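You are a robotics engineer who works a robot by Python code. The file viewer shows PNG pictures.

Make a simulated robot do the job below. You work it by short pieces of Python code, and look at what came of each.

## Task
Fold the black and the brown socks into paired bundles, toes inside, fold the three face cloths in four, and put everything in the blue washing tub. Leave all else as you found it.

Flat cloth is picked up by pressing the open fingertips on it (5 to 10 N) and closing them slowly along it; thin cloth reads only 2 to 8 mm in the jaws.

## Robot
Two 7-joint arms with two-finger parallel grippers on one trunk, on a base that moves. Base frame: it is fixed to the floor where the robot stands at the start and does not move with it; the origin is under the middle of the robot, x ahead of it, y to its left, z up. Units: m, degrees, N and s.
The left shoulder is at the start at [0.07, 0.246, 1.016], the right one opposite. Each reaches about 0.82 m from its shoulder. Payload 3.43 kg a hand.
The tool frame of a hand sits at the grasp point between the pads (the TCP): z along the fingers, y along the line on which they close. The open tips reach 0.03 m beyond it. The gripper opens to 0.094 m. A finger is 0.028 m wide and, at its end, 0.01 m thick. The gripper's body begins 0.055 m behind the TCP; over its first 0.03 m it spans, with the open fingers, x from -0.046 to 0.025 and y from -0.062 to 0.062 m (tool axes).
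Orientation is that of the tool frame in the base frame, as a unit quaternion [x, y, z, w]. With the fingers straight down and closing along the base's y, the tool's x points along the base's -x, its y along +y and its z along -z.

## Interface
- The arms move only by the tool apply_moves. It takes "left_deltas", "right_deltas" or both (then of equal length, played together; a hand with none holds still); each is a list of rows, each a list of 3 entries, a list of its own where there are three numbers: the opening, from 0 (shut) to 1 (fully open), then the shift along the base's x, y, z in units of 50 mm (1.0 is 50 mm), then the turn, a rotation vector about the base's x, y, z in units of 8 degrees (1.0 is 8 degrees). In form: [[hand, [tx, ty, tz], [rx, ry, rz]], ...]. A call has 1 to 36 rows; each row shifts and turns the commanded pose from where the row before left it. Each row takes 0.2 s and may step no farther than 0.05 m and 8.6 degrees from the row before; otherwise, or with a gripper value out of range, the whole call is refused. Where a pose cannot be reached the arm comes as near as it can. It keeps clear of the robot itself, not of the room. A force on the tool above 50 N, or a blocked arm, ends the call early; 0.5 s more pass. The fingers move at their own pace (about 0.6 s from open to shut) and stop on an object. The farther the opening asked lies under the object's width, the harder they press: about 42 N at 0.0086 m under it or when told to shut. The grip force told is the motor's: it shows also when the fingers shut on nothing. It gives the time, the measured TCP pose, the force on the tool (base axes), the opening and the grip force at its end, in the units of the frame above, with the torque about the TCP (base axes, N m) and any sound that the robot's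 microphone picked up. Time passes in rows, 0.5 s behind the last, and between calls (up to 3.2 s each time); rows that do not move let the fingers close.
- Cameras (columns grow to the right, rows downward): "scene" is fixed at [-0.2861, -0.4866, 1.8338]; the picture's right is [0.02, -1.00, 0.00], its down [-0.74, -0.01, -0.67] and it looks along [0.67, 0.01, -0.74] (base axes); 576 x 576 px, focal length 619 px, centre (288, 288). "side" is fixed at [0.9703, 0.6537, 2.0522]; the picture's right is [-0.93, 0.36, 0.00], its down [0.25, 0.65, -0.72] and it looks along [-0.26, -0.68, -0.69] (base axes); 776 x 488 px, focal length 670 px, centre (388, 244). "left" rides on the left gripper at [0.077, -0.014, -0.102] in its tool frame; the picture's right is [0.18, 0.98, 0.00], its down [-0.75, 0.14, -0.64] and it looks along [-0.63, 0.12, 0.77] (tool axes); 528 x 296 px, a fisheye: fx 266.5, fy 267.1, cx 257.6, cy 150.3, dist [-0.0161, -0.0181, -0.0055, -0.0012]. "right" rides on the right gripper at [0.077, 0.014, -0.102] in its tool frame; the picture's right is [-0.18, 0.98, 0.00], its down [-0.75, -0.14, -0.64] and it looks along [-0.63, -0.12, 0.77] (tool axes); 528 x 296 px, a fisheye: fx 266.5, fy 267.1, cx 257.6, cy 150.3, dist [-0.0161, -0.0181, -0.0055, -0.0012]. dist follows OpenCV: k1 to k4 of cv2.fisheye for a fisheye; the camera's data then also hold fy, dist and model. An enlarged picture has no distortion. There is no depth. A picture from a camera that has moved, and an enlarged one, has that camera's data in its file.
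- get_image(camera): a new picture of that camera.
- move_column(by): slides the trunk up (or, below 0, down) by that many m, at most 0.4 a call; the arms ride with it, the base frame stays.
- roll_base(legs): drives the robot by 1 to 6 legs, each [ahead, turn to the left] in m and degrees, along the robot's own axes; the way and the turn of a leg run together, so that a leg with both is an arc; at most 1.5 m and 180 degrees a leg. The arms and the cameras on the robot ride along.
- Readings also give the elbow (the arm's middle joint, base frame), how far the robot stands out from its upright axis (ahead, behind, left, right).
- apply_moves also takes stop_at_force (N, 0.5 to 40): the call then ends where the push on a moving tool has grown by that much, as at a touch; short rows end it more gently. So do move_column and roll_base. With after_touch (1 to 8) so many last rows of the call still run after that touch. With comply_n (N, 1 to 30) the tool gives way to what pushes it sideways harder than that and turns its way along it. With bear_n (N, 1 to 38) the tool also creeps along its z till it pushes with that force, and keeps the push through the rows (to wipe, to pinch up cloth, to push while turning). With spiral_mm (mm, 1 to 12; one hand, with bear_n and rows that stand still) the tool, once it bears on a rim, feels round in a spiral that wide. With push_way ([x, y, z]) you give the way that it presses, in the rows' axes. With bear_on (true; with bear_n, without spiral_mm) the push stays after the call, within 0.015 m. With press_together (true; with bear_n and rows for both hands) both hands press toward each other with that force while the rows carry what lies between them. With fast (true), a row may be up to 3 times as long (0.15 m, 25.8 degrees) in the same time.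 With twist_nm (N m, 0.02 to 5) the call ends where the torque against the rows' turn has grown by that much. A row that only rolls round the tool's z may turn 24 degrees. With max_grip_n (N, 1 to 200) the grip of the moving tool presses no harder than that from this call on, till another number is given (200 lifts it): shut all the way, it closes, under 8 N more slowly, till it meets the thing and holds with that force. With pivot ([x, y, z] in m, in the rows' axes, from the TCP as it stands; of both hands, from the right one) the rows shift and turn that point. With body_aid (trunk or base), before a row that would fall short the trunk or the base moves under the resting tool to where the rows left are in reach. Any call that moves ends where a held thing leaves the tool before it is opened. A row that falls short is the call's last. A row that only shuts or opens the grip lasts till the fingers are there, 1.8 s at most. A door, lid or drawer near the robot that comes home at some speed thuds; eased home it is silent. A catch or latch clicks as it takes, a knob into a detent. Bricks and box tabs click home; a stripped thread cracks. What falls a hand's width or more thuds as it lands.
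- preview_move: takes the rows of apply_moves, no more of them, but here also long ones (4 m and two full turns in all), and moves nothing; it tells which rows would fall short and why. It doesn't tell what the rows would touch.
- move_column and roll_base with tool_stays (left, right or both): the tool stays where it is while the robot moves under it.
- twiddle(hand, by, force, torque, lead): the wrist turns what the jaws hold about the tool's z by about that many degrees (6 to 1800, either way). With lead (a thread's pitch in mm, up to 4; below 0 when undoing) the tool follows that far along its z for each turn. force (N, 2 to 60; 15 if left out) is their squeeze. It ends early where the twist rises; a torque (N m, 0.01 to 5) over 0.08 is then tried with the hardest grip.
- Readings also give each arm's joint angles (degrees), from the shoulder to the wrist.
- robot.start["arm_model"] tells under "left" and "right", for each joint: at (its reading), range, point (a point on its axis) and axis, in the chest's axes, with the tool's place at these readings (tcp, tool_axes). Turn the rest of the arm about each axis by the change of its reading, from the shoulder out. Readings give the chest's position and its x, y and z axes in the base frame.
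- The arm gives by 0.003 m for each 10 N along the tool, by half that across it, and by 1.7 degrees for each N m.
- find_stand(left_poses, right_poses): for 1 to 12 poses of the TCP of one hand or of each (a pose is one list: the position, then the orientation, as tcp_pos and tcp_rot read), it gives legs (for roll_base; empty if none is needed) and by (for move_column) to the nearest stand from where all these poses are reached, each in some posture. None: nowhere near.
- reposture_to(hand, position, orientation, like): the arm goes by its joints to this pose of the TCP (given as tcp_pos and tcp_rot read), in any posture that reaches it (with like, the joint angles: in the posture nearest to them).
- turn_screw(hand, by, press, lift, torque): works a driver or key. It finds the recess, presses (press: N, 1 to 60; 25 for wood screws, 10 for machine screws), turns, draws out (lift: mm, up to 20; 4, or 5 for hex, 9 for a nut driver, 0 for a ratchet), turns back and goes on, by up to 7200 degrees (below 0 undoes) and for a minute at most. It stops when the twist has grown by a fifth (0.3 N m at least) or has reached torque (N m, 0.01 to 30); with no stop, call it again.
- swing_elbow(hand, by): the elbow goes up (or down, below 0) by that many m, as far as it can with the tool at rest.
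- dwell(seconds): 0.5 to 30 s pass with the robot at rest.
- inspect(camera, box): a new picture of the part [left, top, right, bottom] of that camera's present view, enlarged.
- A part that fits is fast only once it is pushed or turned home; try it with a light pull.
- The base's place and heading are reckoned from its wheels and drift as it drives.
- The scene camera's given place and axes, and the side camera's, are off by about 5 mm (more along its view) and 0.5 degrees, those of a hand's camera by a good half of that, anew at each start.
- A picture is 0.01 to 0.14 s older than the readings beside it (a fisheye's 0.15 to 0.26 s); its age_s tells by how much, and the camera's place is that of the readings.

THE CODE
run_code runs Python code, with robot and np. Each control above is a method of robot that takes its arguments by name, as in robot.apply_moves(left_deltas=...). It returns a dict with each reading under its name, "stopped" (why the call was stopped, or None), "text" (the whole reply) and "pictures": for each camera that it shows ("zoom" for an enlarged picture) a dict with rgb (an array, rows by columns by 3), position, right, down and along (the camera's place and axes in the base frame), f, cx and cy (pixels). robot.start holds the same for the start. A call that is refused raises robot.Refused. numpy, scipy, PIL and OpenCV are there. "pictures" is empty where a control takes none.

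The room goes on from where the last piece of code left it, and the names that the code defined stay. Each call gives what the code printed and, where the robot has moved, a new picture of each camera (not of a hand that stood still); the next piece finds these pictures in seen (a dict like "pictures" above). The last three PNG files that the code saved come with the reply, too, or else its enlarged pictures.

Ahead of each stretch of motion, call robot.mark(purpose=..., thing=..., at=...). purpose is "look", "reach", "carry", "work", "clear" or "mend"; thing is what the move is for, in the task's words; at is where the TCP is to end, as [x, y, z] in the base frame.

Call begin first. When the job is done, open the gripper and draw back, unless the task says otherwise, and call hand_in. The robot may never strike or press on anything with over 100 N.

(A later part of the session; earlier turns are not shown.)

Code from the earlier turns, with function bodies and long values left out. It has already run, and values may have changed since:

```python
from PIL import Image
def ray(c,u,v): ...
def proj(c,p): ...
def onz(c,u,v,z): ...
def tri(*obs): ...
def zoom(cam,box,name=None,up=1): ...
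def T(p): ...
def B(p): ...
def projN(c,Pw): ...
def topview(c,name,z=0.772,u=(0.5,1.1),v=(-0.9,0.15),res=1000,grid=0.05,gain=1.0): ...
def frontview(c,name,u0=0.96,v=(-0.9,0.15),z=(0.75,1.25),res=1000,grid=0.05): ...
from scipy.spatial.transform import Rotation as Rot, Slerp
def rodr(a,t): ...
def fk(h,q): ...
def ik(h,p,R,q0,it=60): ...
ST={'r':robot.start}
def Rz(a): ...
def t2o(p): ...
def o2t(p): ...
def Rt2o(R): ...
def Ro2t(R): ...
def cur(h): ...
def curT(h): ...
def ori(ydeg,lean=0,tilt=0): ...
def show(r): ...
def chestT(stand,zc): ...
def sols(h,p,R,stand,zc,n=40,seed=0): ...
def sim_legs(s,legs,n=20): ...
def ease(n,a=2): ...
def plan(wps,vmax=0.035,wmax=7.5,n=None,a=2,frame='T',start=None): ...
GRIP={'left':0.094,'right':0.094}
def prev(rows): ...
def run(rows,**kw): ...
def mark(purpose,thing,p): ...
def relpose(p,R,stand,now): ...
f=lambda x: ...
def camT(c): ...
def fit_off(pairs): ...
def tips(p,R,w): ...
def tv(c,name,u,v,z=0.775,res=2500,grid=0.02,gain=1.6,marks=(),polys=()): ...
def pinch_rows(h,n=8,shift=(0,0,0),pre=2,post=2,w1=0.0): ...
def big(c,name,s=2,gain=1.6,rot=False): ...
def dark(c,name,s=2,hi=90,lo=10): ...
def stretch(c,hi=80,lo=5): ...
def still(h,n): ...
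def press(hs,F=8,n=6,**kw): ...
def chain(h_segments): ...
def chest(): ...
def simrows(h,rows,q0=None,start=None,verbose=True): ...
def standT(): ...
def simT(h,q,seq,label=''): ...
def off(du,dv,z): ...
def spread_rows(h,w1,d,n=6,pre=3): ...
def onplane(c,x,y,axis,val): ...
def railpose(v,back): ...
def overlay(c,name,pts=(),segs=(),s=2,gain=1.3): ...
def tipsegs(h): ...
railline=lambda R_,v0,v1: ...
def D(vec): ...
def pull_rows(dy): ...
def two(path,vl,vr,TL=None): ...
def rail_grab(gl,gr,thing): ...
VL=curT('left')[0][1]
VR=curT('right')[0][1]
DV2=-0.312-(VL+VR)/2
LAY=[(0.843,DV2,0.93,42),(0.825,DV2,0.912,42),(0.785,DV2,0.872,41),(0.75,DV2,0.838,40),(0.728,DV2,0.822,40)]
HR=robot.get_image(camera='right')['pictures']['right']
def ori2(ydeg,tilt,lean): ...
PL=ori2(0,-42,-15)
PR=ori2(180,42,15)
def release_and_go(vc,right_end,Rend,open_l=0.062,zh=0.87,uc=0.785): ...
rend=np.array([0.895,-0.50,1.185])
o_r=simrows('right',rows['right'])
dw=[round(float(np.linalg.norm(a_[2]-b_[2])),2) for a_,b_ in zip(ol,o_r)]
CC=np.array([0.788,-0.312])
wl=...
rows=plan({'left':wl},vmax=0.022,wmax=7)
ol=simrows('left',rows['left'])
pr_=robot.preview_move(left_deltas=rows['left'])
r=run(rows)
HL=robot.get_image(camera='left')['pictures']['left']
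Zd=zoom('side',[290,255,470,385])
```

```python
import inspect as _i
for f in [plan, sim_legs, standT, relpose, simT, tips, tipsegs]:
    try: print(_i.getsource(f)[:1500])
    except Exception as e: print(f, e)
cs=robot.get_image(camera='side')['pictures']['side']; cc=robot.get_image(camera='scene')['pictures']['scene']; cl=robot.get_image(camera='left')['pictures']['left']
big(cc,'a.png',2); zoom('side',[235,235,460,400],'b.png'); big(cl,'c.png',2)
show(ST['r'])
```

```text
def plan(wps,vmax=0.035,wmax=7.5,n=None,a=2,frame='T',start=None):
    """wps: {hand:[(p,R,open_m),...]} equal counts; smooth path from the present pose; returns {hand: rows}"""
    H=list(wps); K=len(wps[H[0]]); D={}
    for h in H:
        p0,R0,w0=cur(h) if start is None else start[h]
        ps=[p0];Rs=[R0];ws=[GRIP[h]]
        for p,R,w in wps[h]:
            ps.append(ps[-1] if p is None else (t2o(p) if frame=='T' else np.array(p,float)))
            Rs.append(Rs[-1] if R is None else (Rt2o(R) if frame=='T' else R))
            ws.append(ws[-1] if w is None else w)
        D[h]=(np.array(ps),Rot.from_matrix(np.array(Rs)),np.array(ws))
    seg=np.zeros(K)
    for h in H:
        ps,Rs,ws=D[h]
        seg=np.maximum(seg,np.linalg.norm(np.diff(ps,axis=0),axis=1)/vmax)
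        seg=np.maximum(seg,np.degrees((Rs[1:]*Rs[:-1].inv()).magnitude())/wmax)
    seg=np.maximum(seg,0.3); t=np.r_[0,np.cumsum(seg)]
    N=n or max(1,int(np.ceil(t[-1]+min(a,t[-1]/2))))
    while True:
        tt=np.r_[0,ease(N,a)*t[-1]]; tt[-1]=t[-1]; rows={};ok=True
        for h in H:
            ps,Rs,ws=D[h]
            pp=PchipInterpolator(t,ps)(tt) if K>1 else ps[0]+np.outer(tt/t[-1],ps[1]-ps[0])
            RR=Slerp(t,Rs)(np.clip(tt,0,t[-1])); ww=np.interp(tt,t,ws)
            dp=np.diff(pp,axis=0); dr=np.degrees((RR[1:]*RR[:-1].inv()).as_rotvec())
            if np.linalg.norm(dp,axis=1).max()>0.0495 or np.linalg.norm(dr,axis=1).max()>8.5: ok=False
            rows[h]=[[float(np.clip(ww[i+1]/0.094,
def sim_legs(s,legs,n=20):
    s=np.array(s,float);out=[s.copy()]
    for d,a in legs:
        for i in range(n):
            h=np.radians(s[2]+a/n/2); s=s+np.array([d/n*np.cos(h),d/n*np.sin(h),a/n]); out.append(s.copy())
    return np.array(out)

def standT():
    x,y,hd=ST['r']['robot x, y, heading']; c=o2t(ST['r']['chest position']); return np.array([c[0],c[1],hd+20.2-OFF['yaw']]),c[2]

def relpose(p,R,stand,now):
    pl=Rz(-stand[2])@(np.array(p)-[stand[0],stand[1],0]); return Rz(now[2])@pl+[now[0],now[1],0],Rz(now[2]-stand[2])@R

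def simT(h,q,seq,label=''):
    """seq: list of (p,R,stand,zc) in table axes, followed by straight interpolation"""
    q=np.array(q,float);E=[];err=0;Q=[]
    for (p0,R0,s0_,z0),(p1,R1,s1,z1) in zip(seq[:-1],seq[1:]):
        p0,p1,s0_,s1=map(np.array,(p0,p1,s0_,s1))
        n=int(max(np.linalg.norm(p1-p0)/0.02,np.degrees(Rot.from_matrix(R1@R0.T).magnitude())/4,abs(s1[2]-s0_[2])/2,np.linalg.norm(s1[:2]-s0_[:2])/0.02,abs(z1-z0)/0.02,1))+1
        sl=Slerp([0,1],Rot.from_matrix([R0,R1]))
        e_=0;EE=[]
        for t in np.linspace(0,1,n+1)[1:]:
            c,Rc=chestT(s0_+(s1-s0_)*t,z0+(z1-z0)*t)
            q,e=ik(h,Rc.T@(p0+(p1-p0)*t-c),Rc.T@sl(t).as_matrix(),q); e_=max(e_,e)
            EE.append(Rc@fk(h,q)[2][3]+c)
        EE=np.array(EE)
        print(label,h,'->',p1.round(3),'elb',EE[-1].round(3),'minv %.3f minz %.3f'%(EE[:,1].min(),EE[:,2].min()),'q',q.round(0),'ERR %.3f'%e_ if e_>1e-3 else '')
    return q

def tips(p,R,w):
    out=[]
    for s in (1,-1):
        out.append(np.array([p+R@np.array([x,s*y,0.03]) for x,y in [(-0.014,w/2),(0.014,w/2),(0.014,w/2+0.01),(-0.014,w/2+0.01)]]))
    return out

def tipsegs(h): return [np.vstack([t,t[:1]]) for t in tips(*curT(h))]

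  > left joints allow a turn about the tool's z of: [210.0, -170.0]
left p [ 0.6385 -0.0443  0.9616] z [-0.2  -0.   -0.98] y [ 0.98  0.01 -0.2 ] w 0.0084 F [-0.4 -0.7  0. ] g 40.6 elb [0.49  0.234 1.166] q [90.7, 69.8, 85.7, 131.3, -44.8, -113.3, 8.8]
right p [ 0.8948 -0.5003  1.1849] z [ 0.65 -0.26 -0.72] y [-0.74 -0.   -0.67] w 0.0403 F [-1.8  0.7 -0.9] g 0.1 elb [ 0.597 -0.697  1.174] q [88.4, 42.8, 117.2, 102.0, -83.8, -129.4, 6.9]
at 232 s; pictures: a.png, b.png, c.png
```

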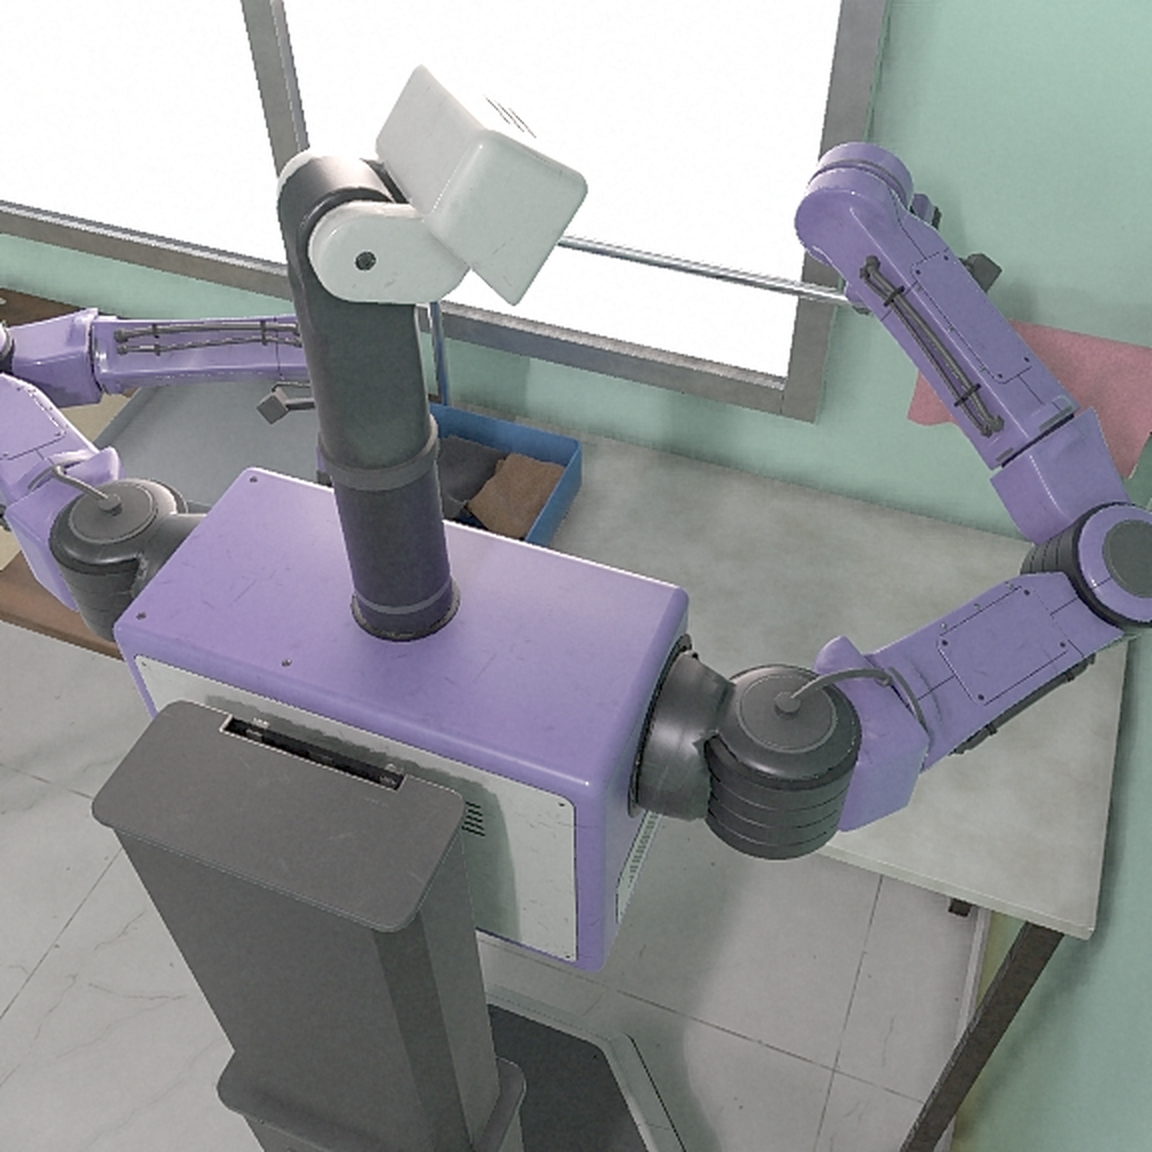

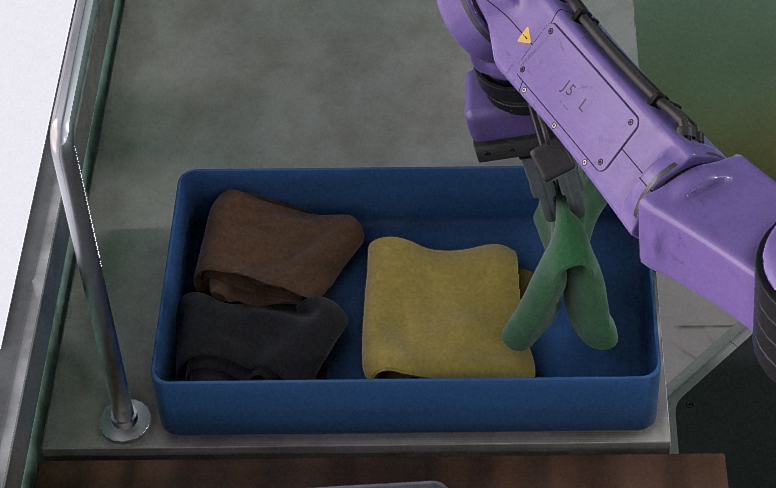

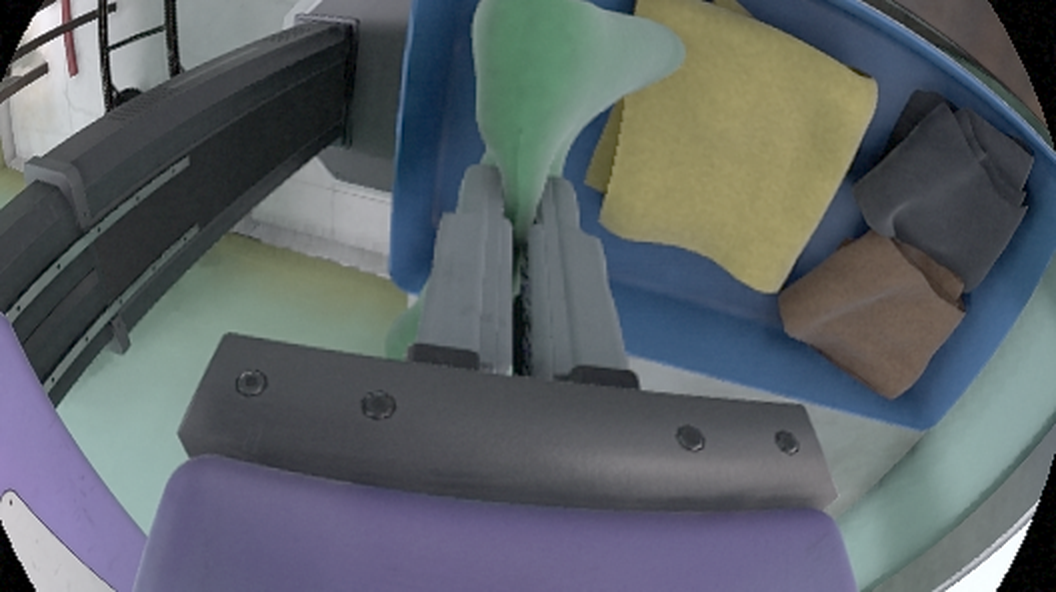

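```python
zoom('side',[365,275,435,365],'a.png')
cr=robot.get_image(camera='right')['pictures']['right']; big(cr,'b.png',2)
zoom('left',[150,0,400,220],'c.png')
```

```text
at 232 s; pictures: a.png, b.png, c.png
```

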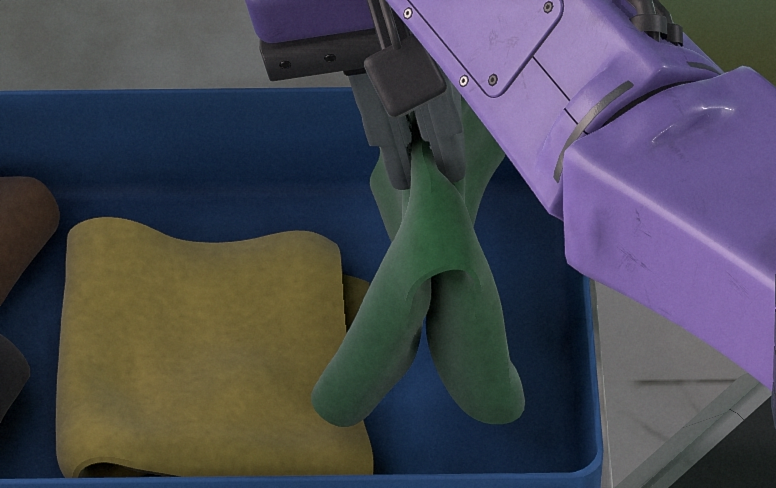

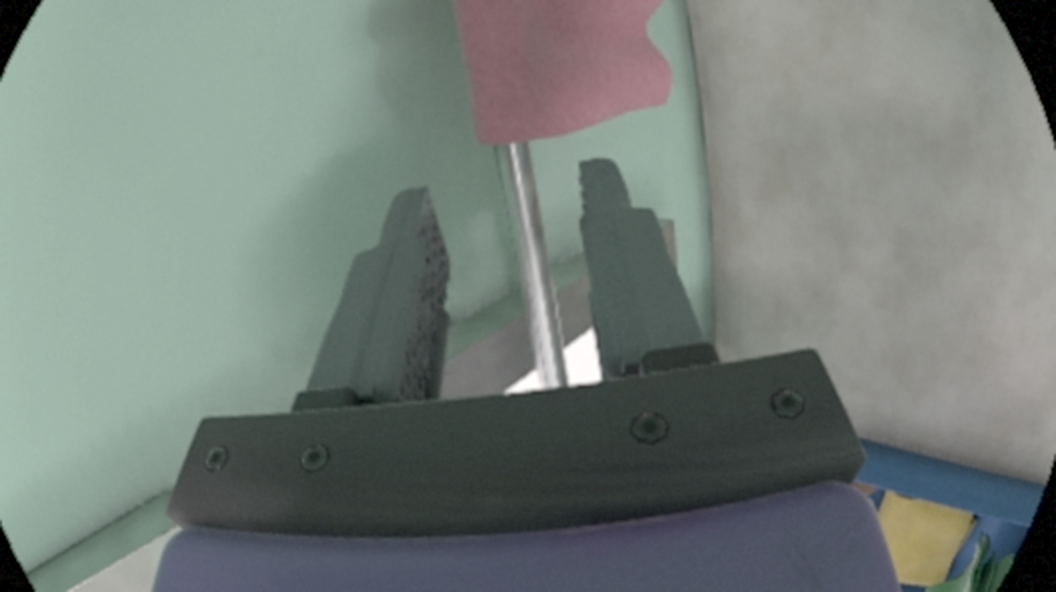

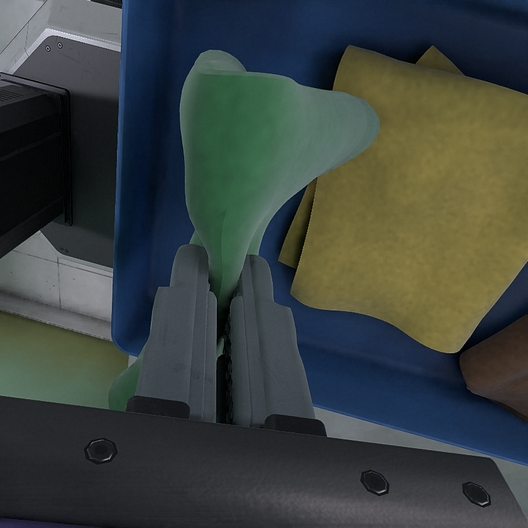

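```python
z=zoom('right',[440,230,528,296],'a.png')
print(z['rgb'].shape)
im=Image.fromarray((255*(z['rgb']/255.)**(1/1.5)).astype(np.uint8)).resize((900,int(900*z['rgb'].shape[0]/z['rgb'].shape[1])),Image.LANCZOS); im.save('a.png')
```

```text
(528, 528, 3)
at 232 s; pictures: a.png
```

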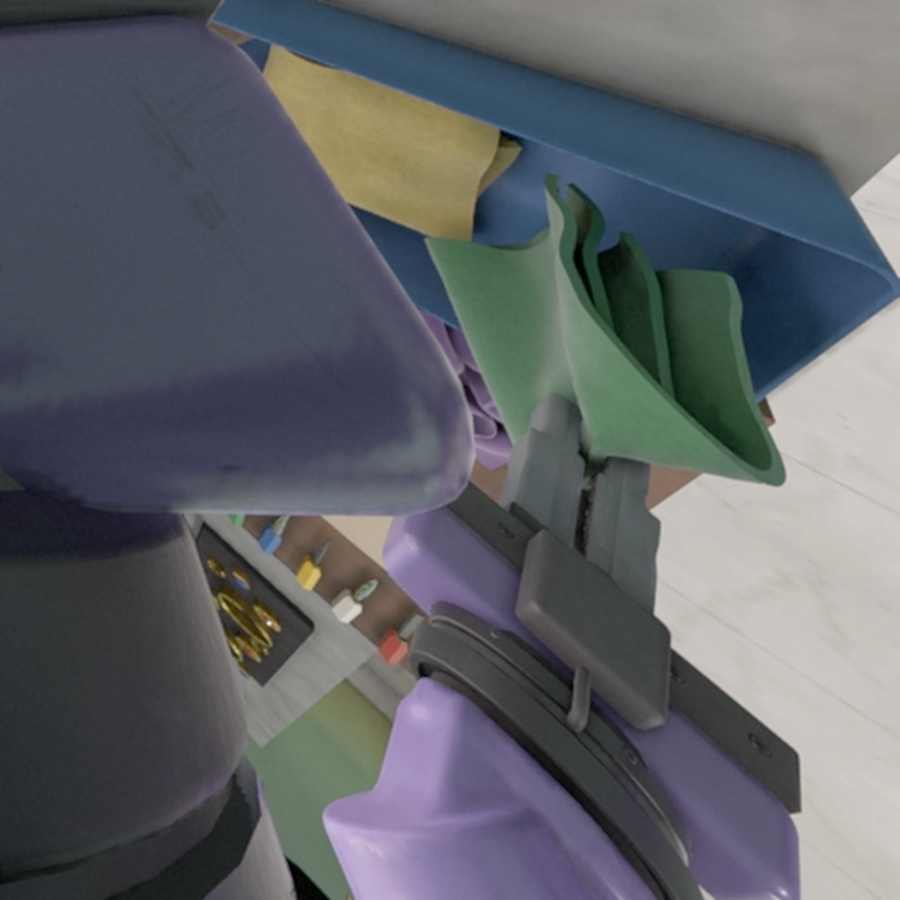

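```python
vg=-0.046
wp=[((0.636,vg,0.938),ori(0,0,16),0),((0.622,vg,0.921),ori(0,0,27),0),((0.609,vg,0.910),ori(0,0,36),0)]
rows=plan({'left':wp},vmax=0.014,wmax=4)
simrows('left',rows['left']); print(len(rows['left']))
mark('carry','green face cloth',(0.697,vg,0.835))
r=run(rows)
cl=robot.get_image(camera='left')['pictures']['left']; big(cl,'a.png',2)
zoom('side',[345,275,455,385],'b.png')
z=zoom('right',[440,215,528,296]); Image.fromarray((255*(z['rgb']/255.)**(1/1.5)).astype(np.uint8)).rotate(180).resize((800,800),Image.LANCZOS).save('c.png')
```

```text
left elbow min [0.492 0.214 1.146] max [0.525 0.233 1.164] end [0.525 0.214 1.146] q [  85.   62.   78.  119.  -30. -119.    7.] err 0.0001
9
  > left joints allow a turn about the tool's z of: [210.0, -250.0]
left p [ 0.6095 -0.046   0.9104] z [-0.59 -0.   -0.81] y [ 0.81 -0.01 -0.59] w 0.0084 F [ 0.1 -0.3  0.7] g 40.3 elb [0.524 0.214 1.145] q [84.0, 61.7, 78.7, 118.4, -29.7, -119.6, 6.6]
right p [ 0.895  -0.5004  1.1848] z [ 0.64 -0.26 -0.72] y [-0.74  0.   -0.67] w 0.0403 F [-1.6  0.8 -1. ] g 0.1 elb [ 0.597 -0.697  1.175] q [88.3, 42.9, 117.1, 102.1, -84.0, -129.3, 6.9]
at 235 s; pictures: scene, left, side, a.png, b.png, c.png
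```

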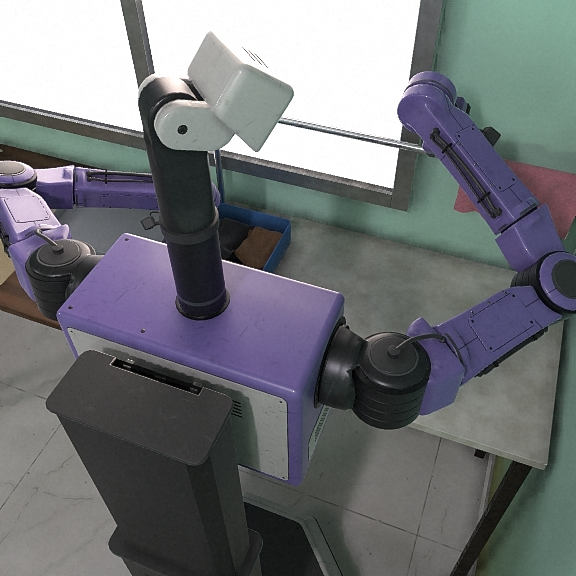

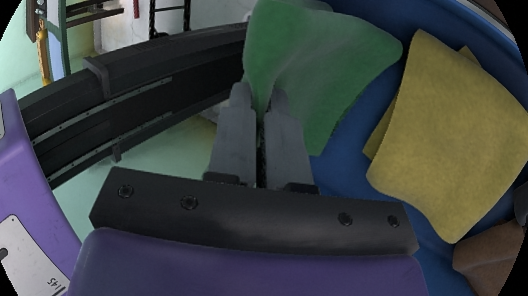

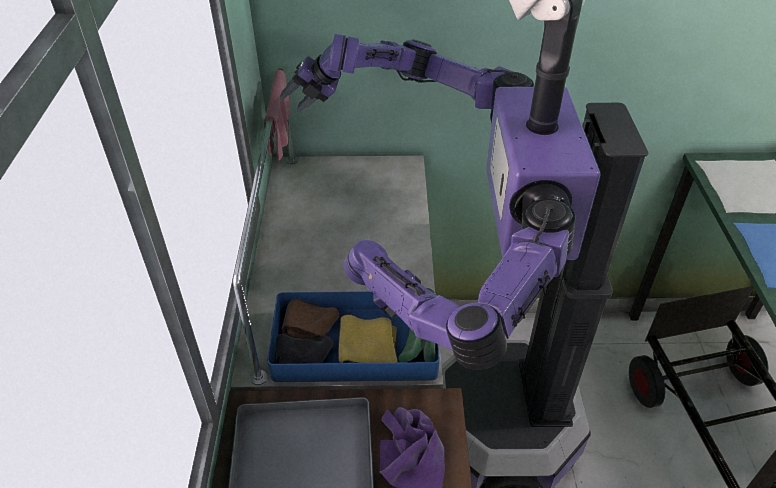

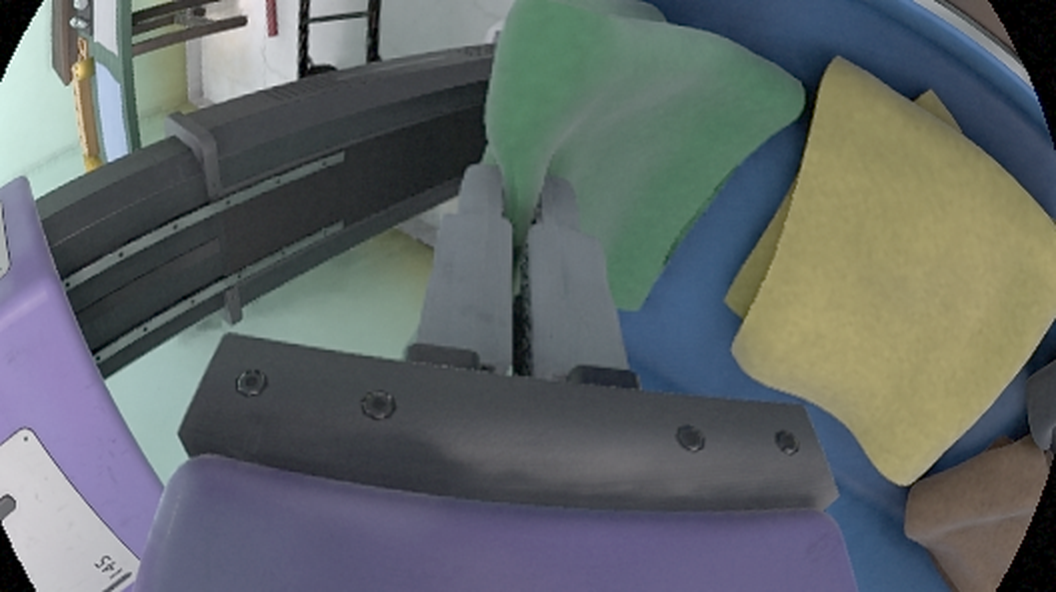

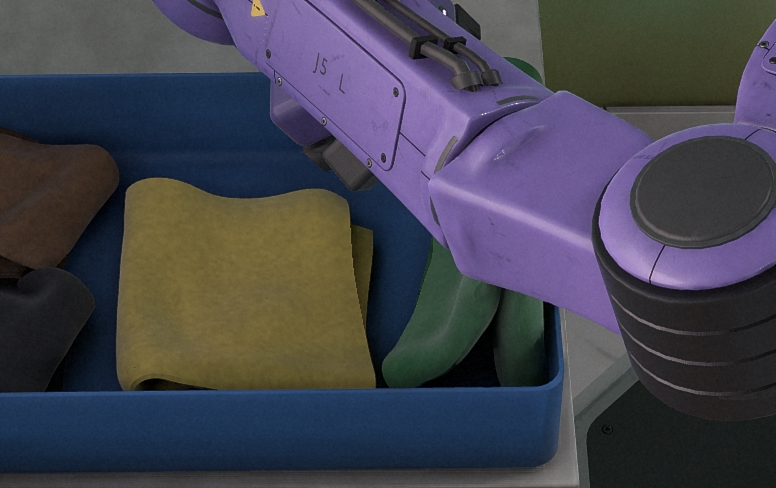

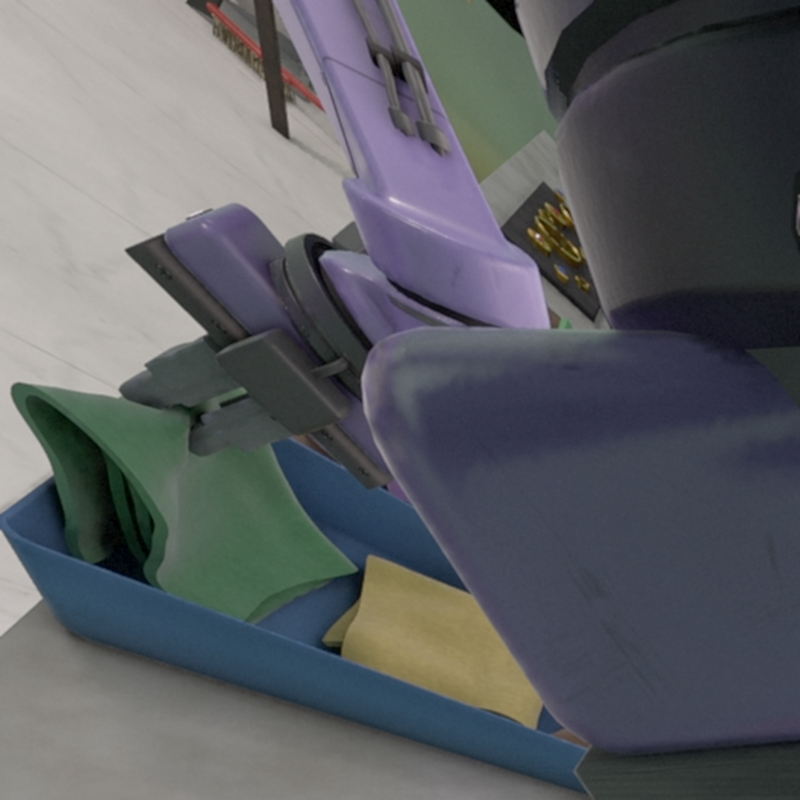

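```python
zs=zoom('side',[345,275,455,385]); zr=zoom('right',[440,215,528,296]); zl=zoom('left',[220,0,460,200],'a.png')
print(zs['rgb'].shape, zr['rgb'].shape, zl['rgb'].shape)
def rr(x,y,S=800,n=528): return (n-x*n/S, n-y*n/S)
def TT(p): 
    return T(p).round(4)
zrT=camT(zr); clT=camT(cl)
for nm,l_,r_,s_ in [('lead corner',(803/2,97/2),rr(357,572),(384,372)),('yellow hem L',(836/2,57/2),rr(368,556),(375,385)),('yellow hem R',(734/2,350/2),rr(341,655),(345,198))]:
    p,e=tri((clT,*l_),(zrT,*r_)); p2,e2=tri((clT,*l_),(zs,*s_)); p3,e3=tri((clT,*l_),(zrT,*r_),(zs,*s_))
    print(nm,TT(p),e,TT(p2),e2,TT(p3),e3)
p,e=tri((clT,642/2,307/2),(zrT,*rr(250,621))); print('hem mid',TT(p),e)
```

```text
(488, 776, 3) (528, 528, 3) (528, 528, 3)
lead corner [0.6509 0.0038 0.7953] [0.0039, 0.0039] [0.6468 0.0003 0.7749] [0.0008, 0.0008] [0.6494 0.0072 0.7899] [0.0055, 0.0046, 0.0037]
yellow hem L [0.6553 0.0238 0.8015] [0.0017, 0.0017] [0.6533 0.0232 0.7946] [0.0002, 0.0002] [0.6544 0.0252 0.7993] [0.002, 0.0023, 0.0016]
yellow hem R [ 0.6693 -0.1074  0.8015] [0.0027, 0.0027] [ 0.6677 -0.1538  0.7345] [0.0021, 0.0021] [ 0.6682 -0.1046  0.7982] [0.005, 0.003, 0.0043]
hem mid [ 0.6254 -0.1097  0.8046] [0.0052, 0.0052]
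at 239 s; pictures: a.png
```

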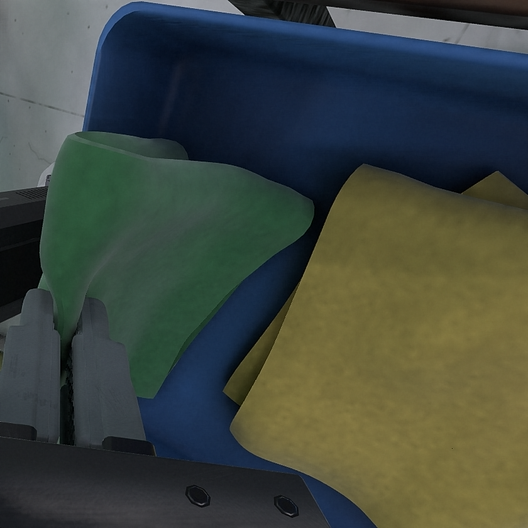

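```python
wp=[((0.655,vg,0.912),ori(0,0,36),0),((0.69,vg,0.905),ori(0,0,36),0),((0.708,vg,0.893),ori(0,0,36),0)]
rows=plan({'left':wp},vmax=0.014,wmax=4)
simrows('left',rows['left']); print(len(rows['left']))
r=run(rows)
def look3(sb=[335,275,455,385],rb=[430,205,528,296]):
    global cl,zs,zr
    cl=robot.get_image(camera='left')['pictures']['left']; big(cl,'a.png',2)
    zs=zoom('side',sb,'b.png')
    zr=zoom('right',rb); Image.fromarray((255*(zr['rgb']/255.)**(1/1.5)).astype(np.uint8)).rotate(180).resize((800,800),Image.LANCZOS).save('c.png')
look3()
```

```text
left elbow min [0.527 0.168 1.136] max [0.577 0.212 1.146] end [0.577 0.168 1.136] q [  83.   48.   80.   94.  -26. -125.   -1.] err 0.0001
10
  > left joints allow a turn about the tool's z of: [200.0, -250.0]
left p [ 0.7074 -0.0461  0.8928] z [-0.59  0.01 -0.81] y [ 0.81  0.   -0.59] w 0.0084 F [ 0.2 -0.3  1.2] g 40.5 elb [0.577 0.168 1.138] q [83.9, 47.7, 78.7, 93.7, -26.2, -124.6, -0.9]
right p [ 0.895  -0.5004  1.1848] z [ 0.65 -0.26 -0.72] y [-0.74  0.   -0.67] w 0.0403 F [-1.8  0.9 -1. ] g 0.0 elb [ 0.597 -0.697  1.174] q [88.4, 42.8, 117.1, 102.0, -83.9, -129.4, 6.9]
at 241 s; pictures: scene, left, side, a.png, b.png, c.png
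```

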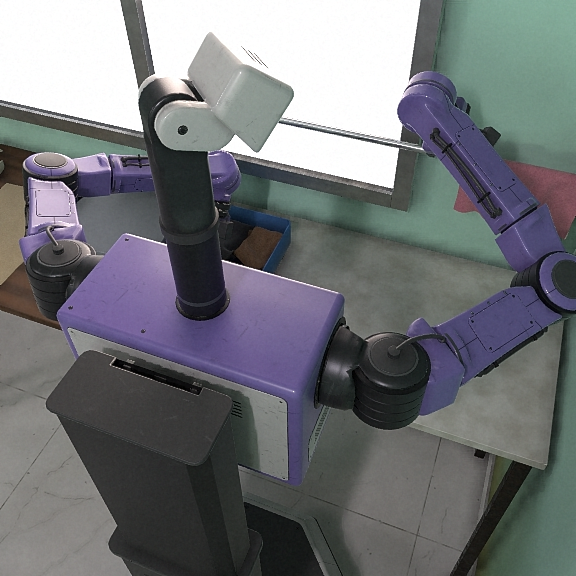

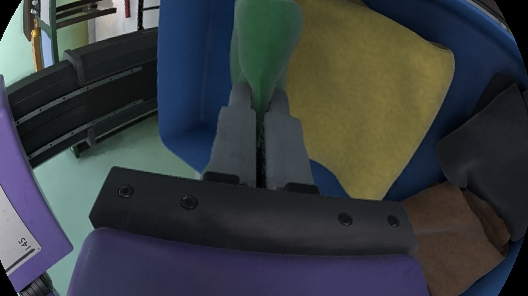

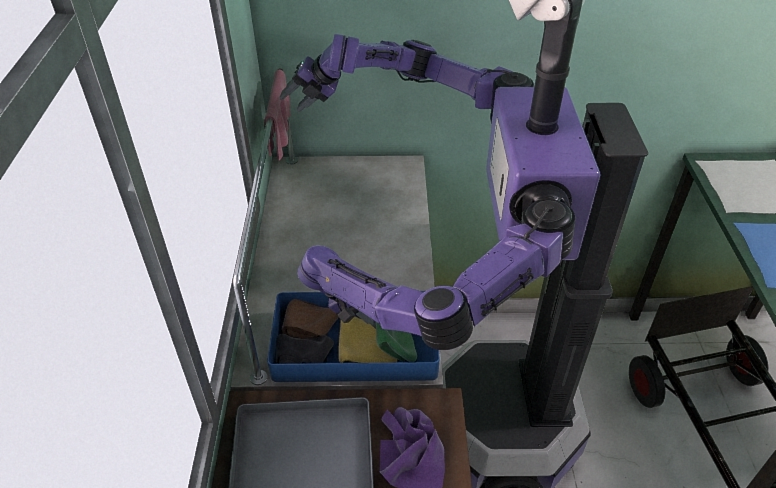

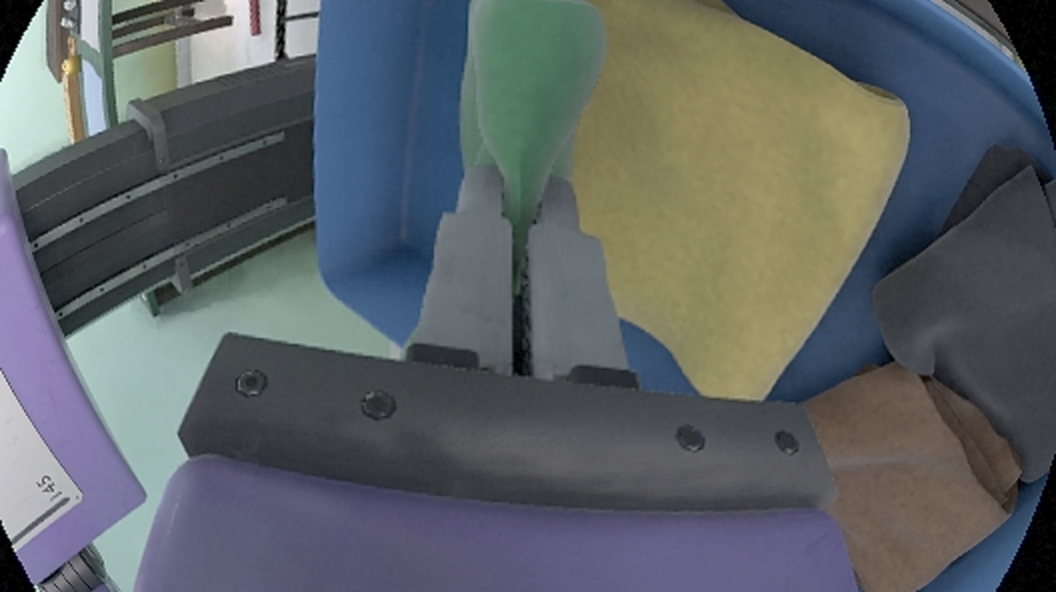

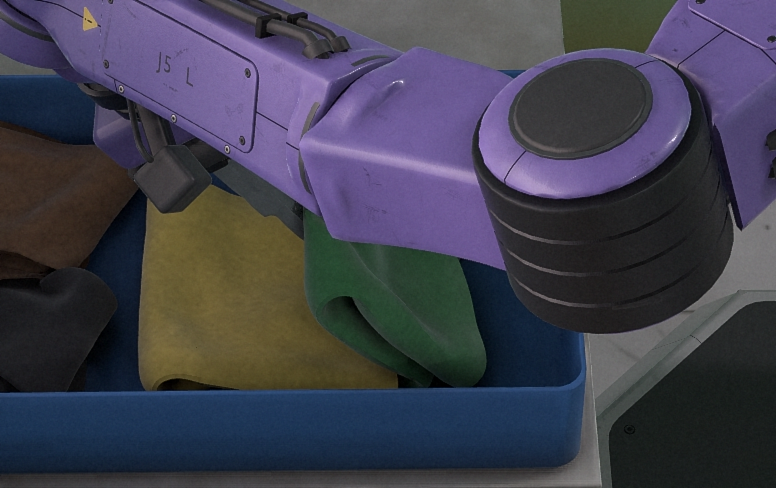

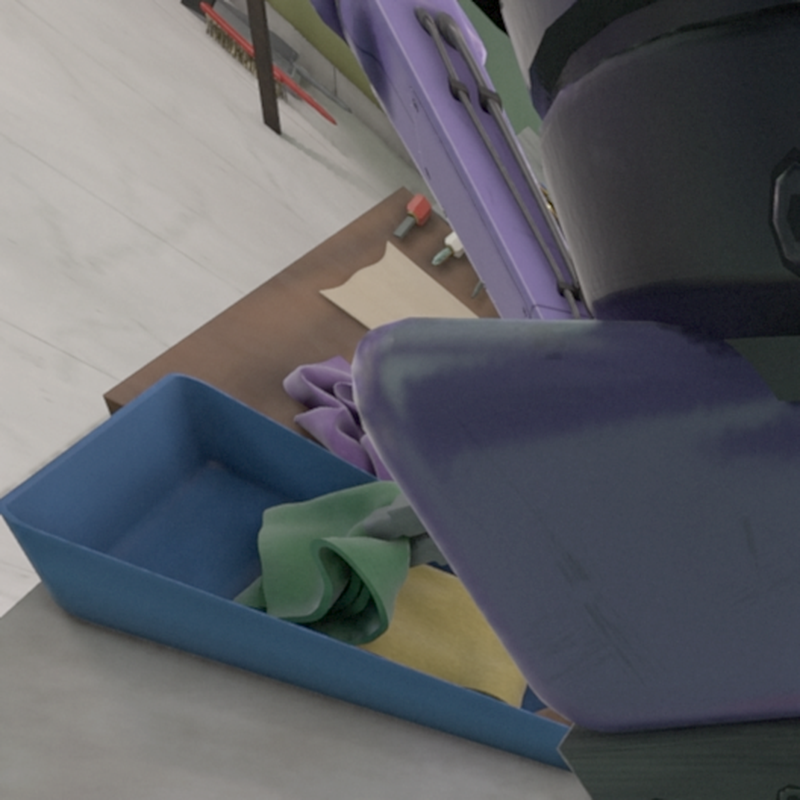

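```python
zr2=zoom('right',[468,208,510,250]); Image.fromarray((255*(zr2['rgb']/255.)**(1/1.8)).astype(np.uint8)).rotate(180).resize((900,900),Image.LANCZOS).save('a.png')
z=zoom('side',[365,315,430,375]); Image.fromarray((255*(z['rgb']/255.)**(1/1.6)).astype(np.uint8)).save('b.png')
```

```text
at 241 s; pictures: a.png, b.png
```

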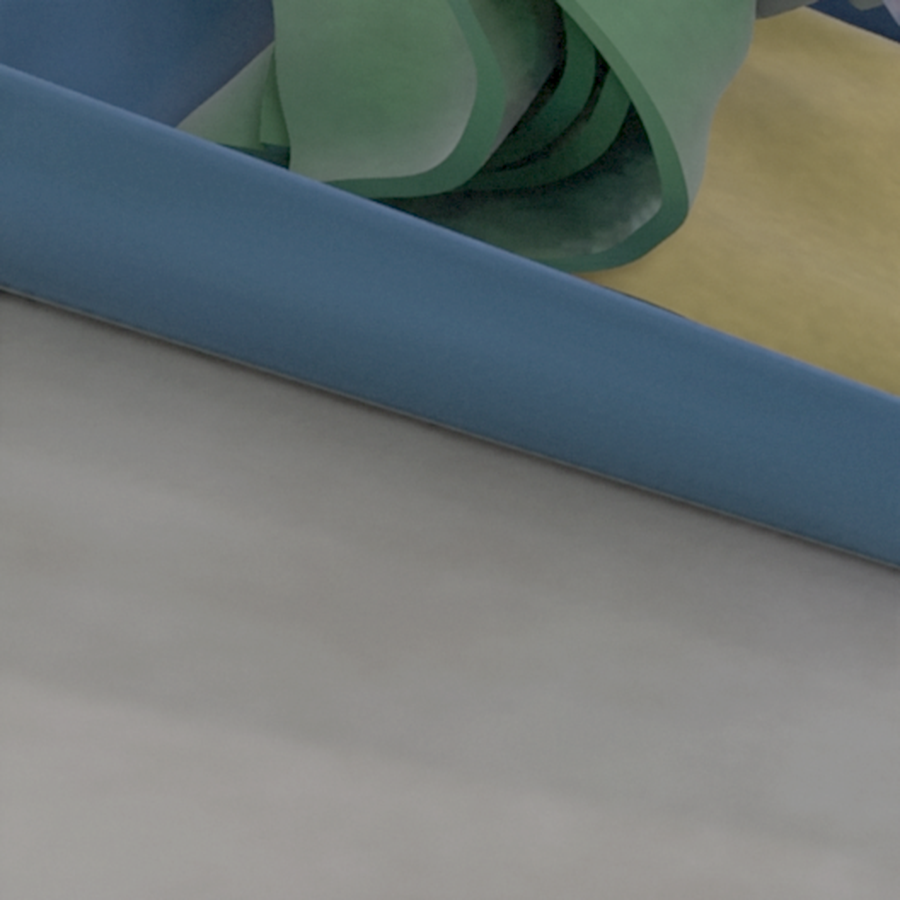

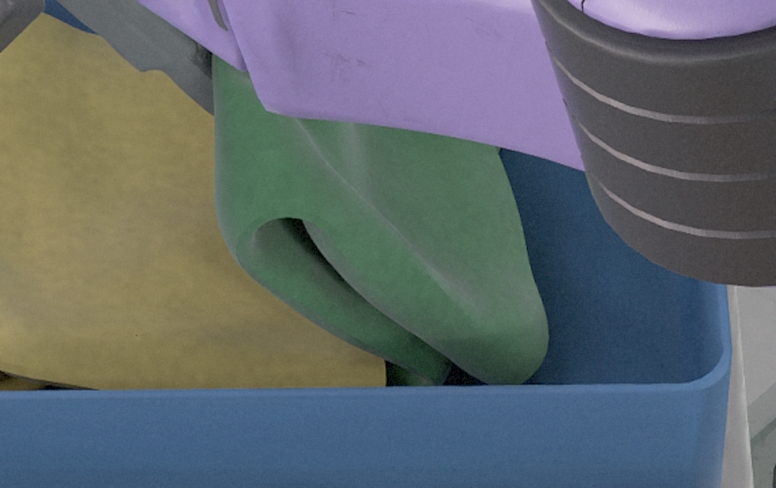

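```python
wp=[((0.718,vg,0.874),ori(0,0,36),0),((0.720,vg,0.856),ori(0,0,36),0),((0.714,vg,0.842),ori(0,0,36),0)]
rows=plan({'left':wp},vmax=0.009,wmax=4)
simrows('left',rows['left']); print(len(rows['left']))
mark('carry','green face cloth',(0.714,vg,0.842))
r=run(rows)
look3(rb=[440,225,528,296])
```

```text
left elbow min [0.579 0.154 1.111] max [0.585 0.166 1.137] end [0.583 0.155 1.111] q [  77.   45.   80.   87.  -33. -120.   -7.] err 0.0
9
  > left joints allow a turn about the tool's z of: [200.0, -250.0]
left p [ 0.7145 -0.0462  0.8431] z [-0.59 -0.   -0.81] y [ 0.81  0.   -0.59] w 0.0084 F [ 1.6 -0.3  4.5] g 40.8 elb [0.582 0.156 1.111] q [76.5, 44.7, 80.7, 87.5, -33.5, -120.1, -6.5]
right p [ 0.8947 -0.5005  1.1849] z [ 0.65 -0.26 -0.72] y [-0.74  0.   -0.67] w 0.0403 F [-1.7  0.9 -0.9] g 0.0 elb [ 0.597 -0.697  1.175] q [88.3, 42.9, 117.1, 102.1, -84.0, -129.3, 6.9]
at 244 s; pictures: scene, left, side, a.png, b.png, c.png
```

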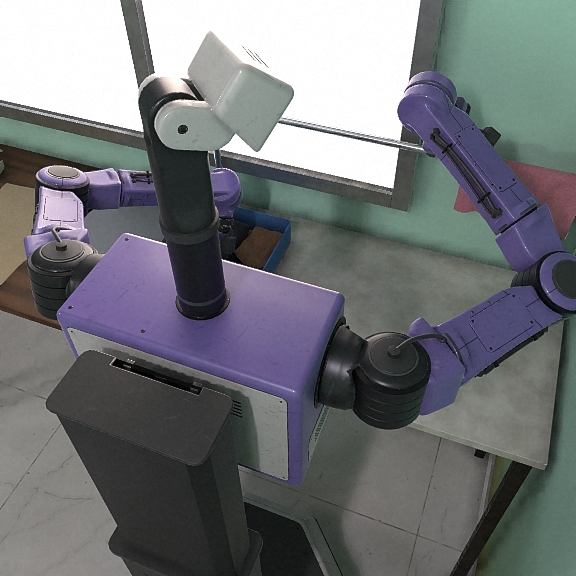

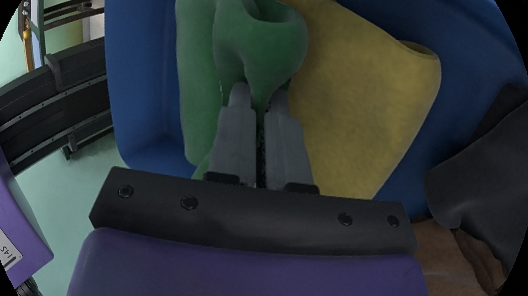

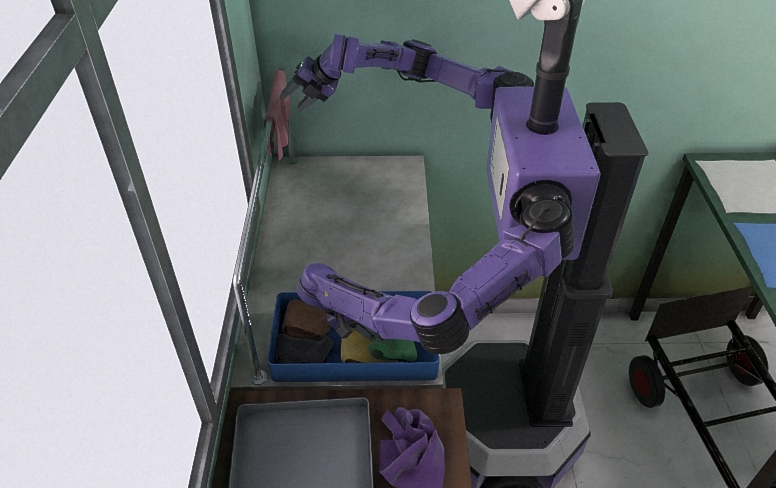

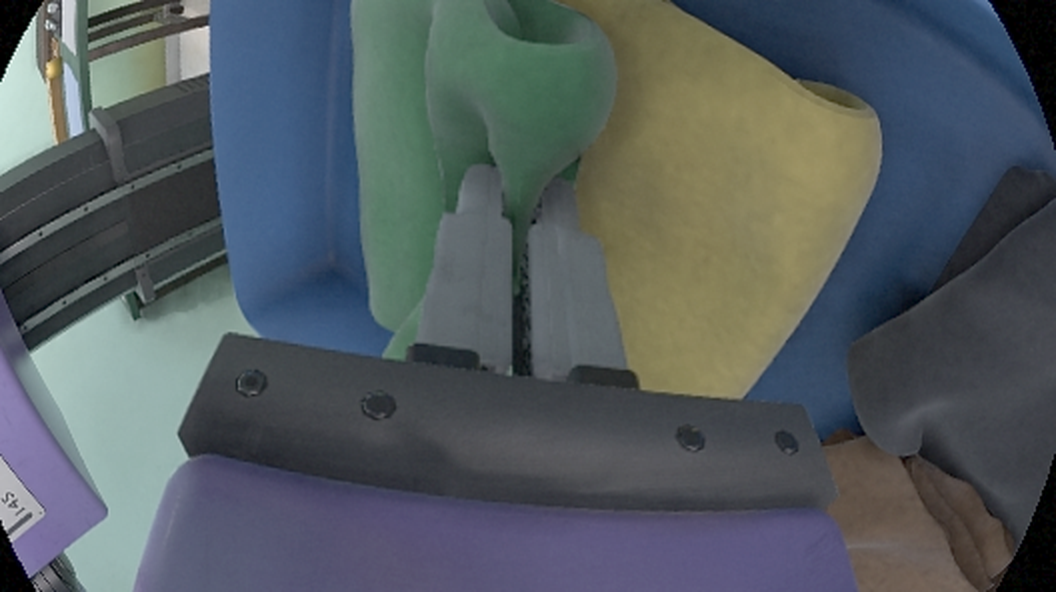

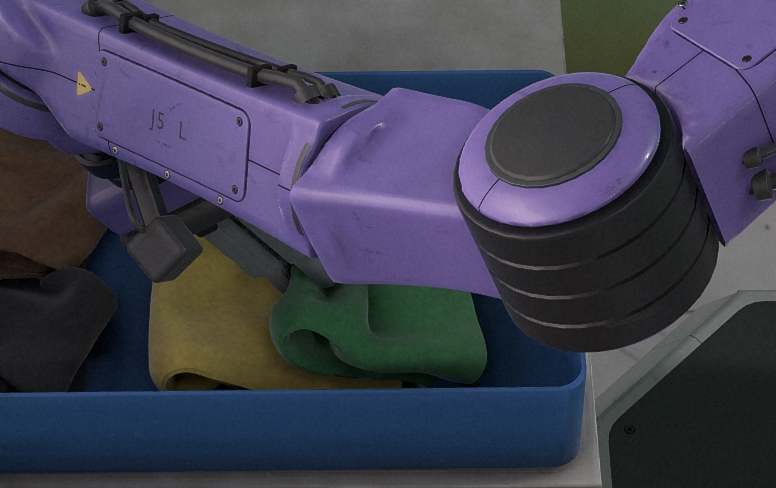

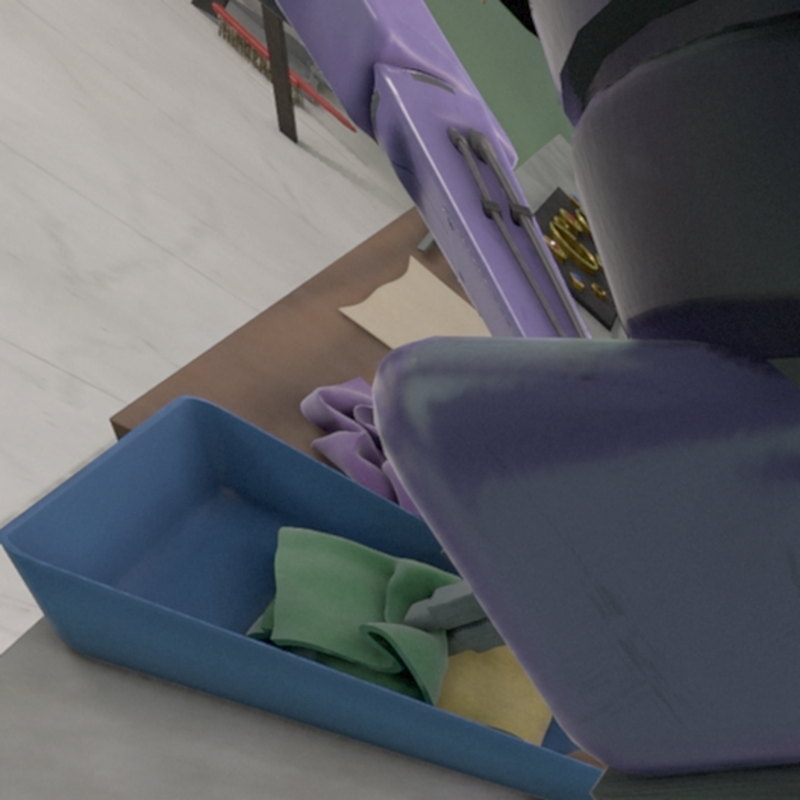

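```python
p,R,w=curT('left')
wp=[((p[0]-0.030,vg,p[2]),None,0)]
rows=plan({'left':wp},vmax=0.007,wmax=4)
mark('carry','green face cloth',wp[0][0])
r=run(rows)
look3(rb=[440,225,528,296])
```

```text
> left joints allow a turn about the tool's z of: [200.0, -250.0]
left p [ 0.6846 -0.0462  0.8428] z [-0.59 -0.   -0.81] y [ 0.81  0.   -0.59] w 0.0084 F [1.5 0.2 4.3] g 40.6 elb [0.567 0.173 1.11 ] q [76.0, 49.1, 80.6, 95.6, -35.5, -117.9, -4.2]
right p [ 0.8948 -0.5005  1.1849] z [ 0.65 -0.26 -0.72] y [-0.74  0.   -0.67] w 0.0403 F [-1.8  0.7 -0.6] g 0.0 elb [ 0.597 -0.697  1.174] q [88.5, 42.8, 117.2, 101.9, -83.8, -129.5, 6.9]
at 246 s; pictures: scene, left, side, a.png, b.png, c.png
```

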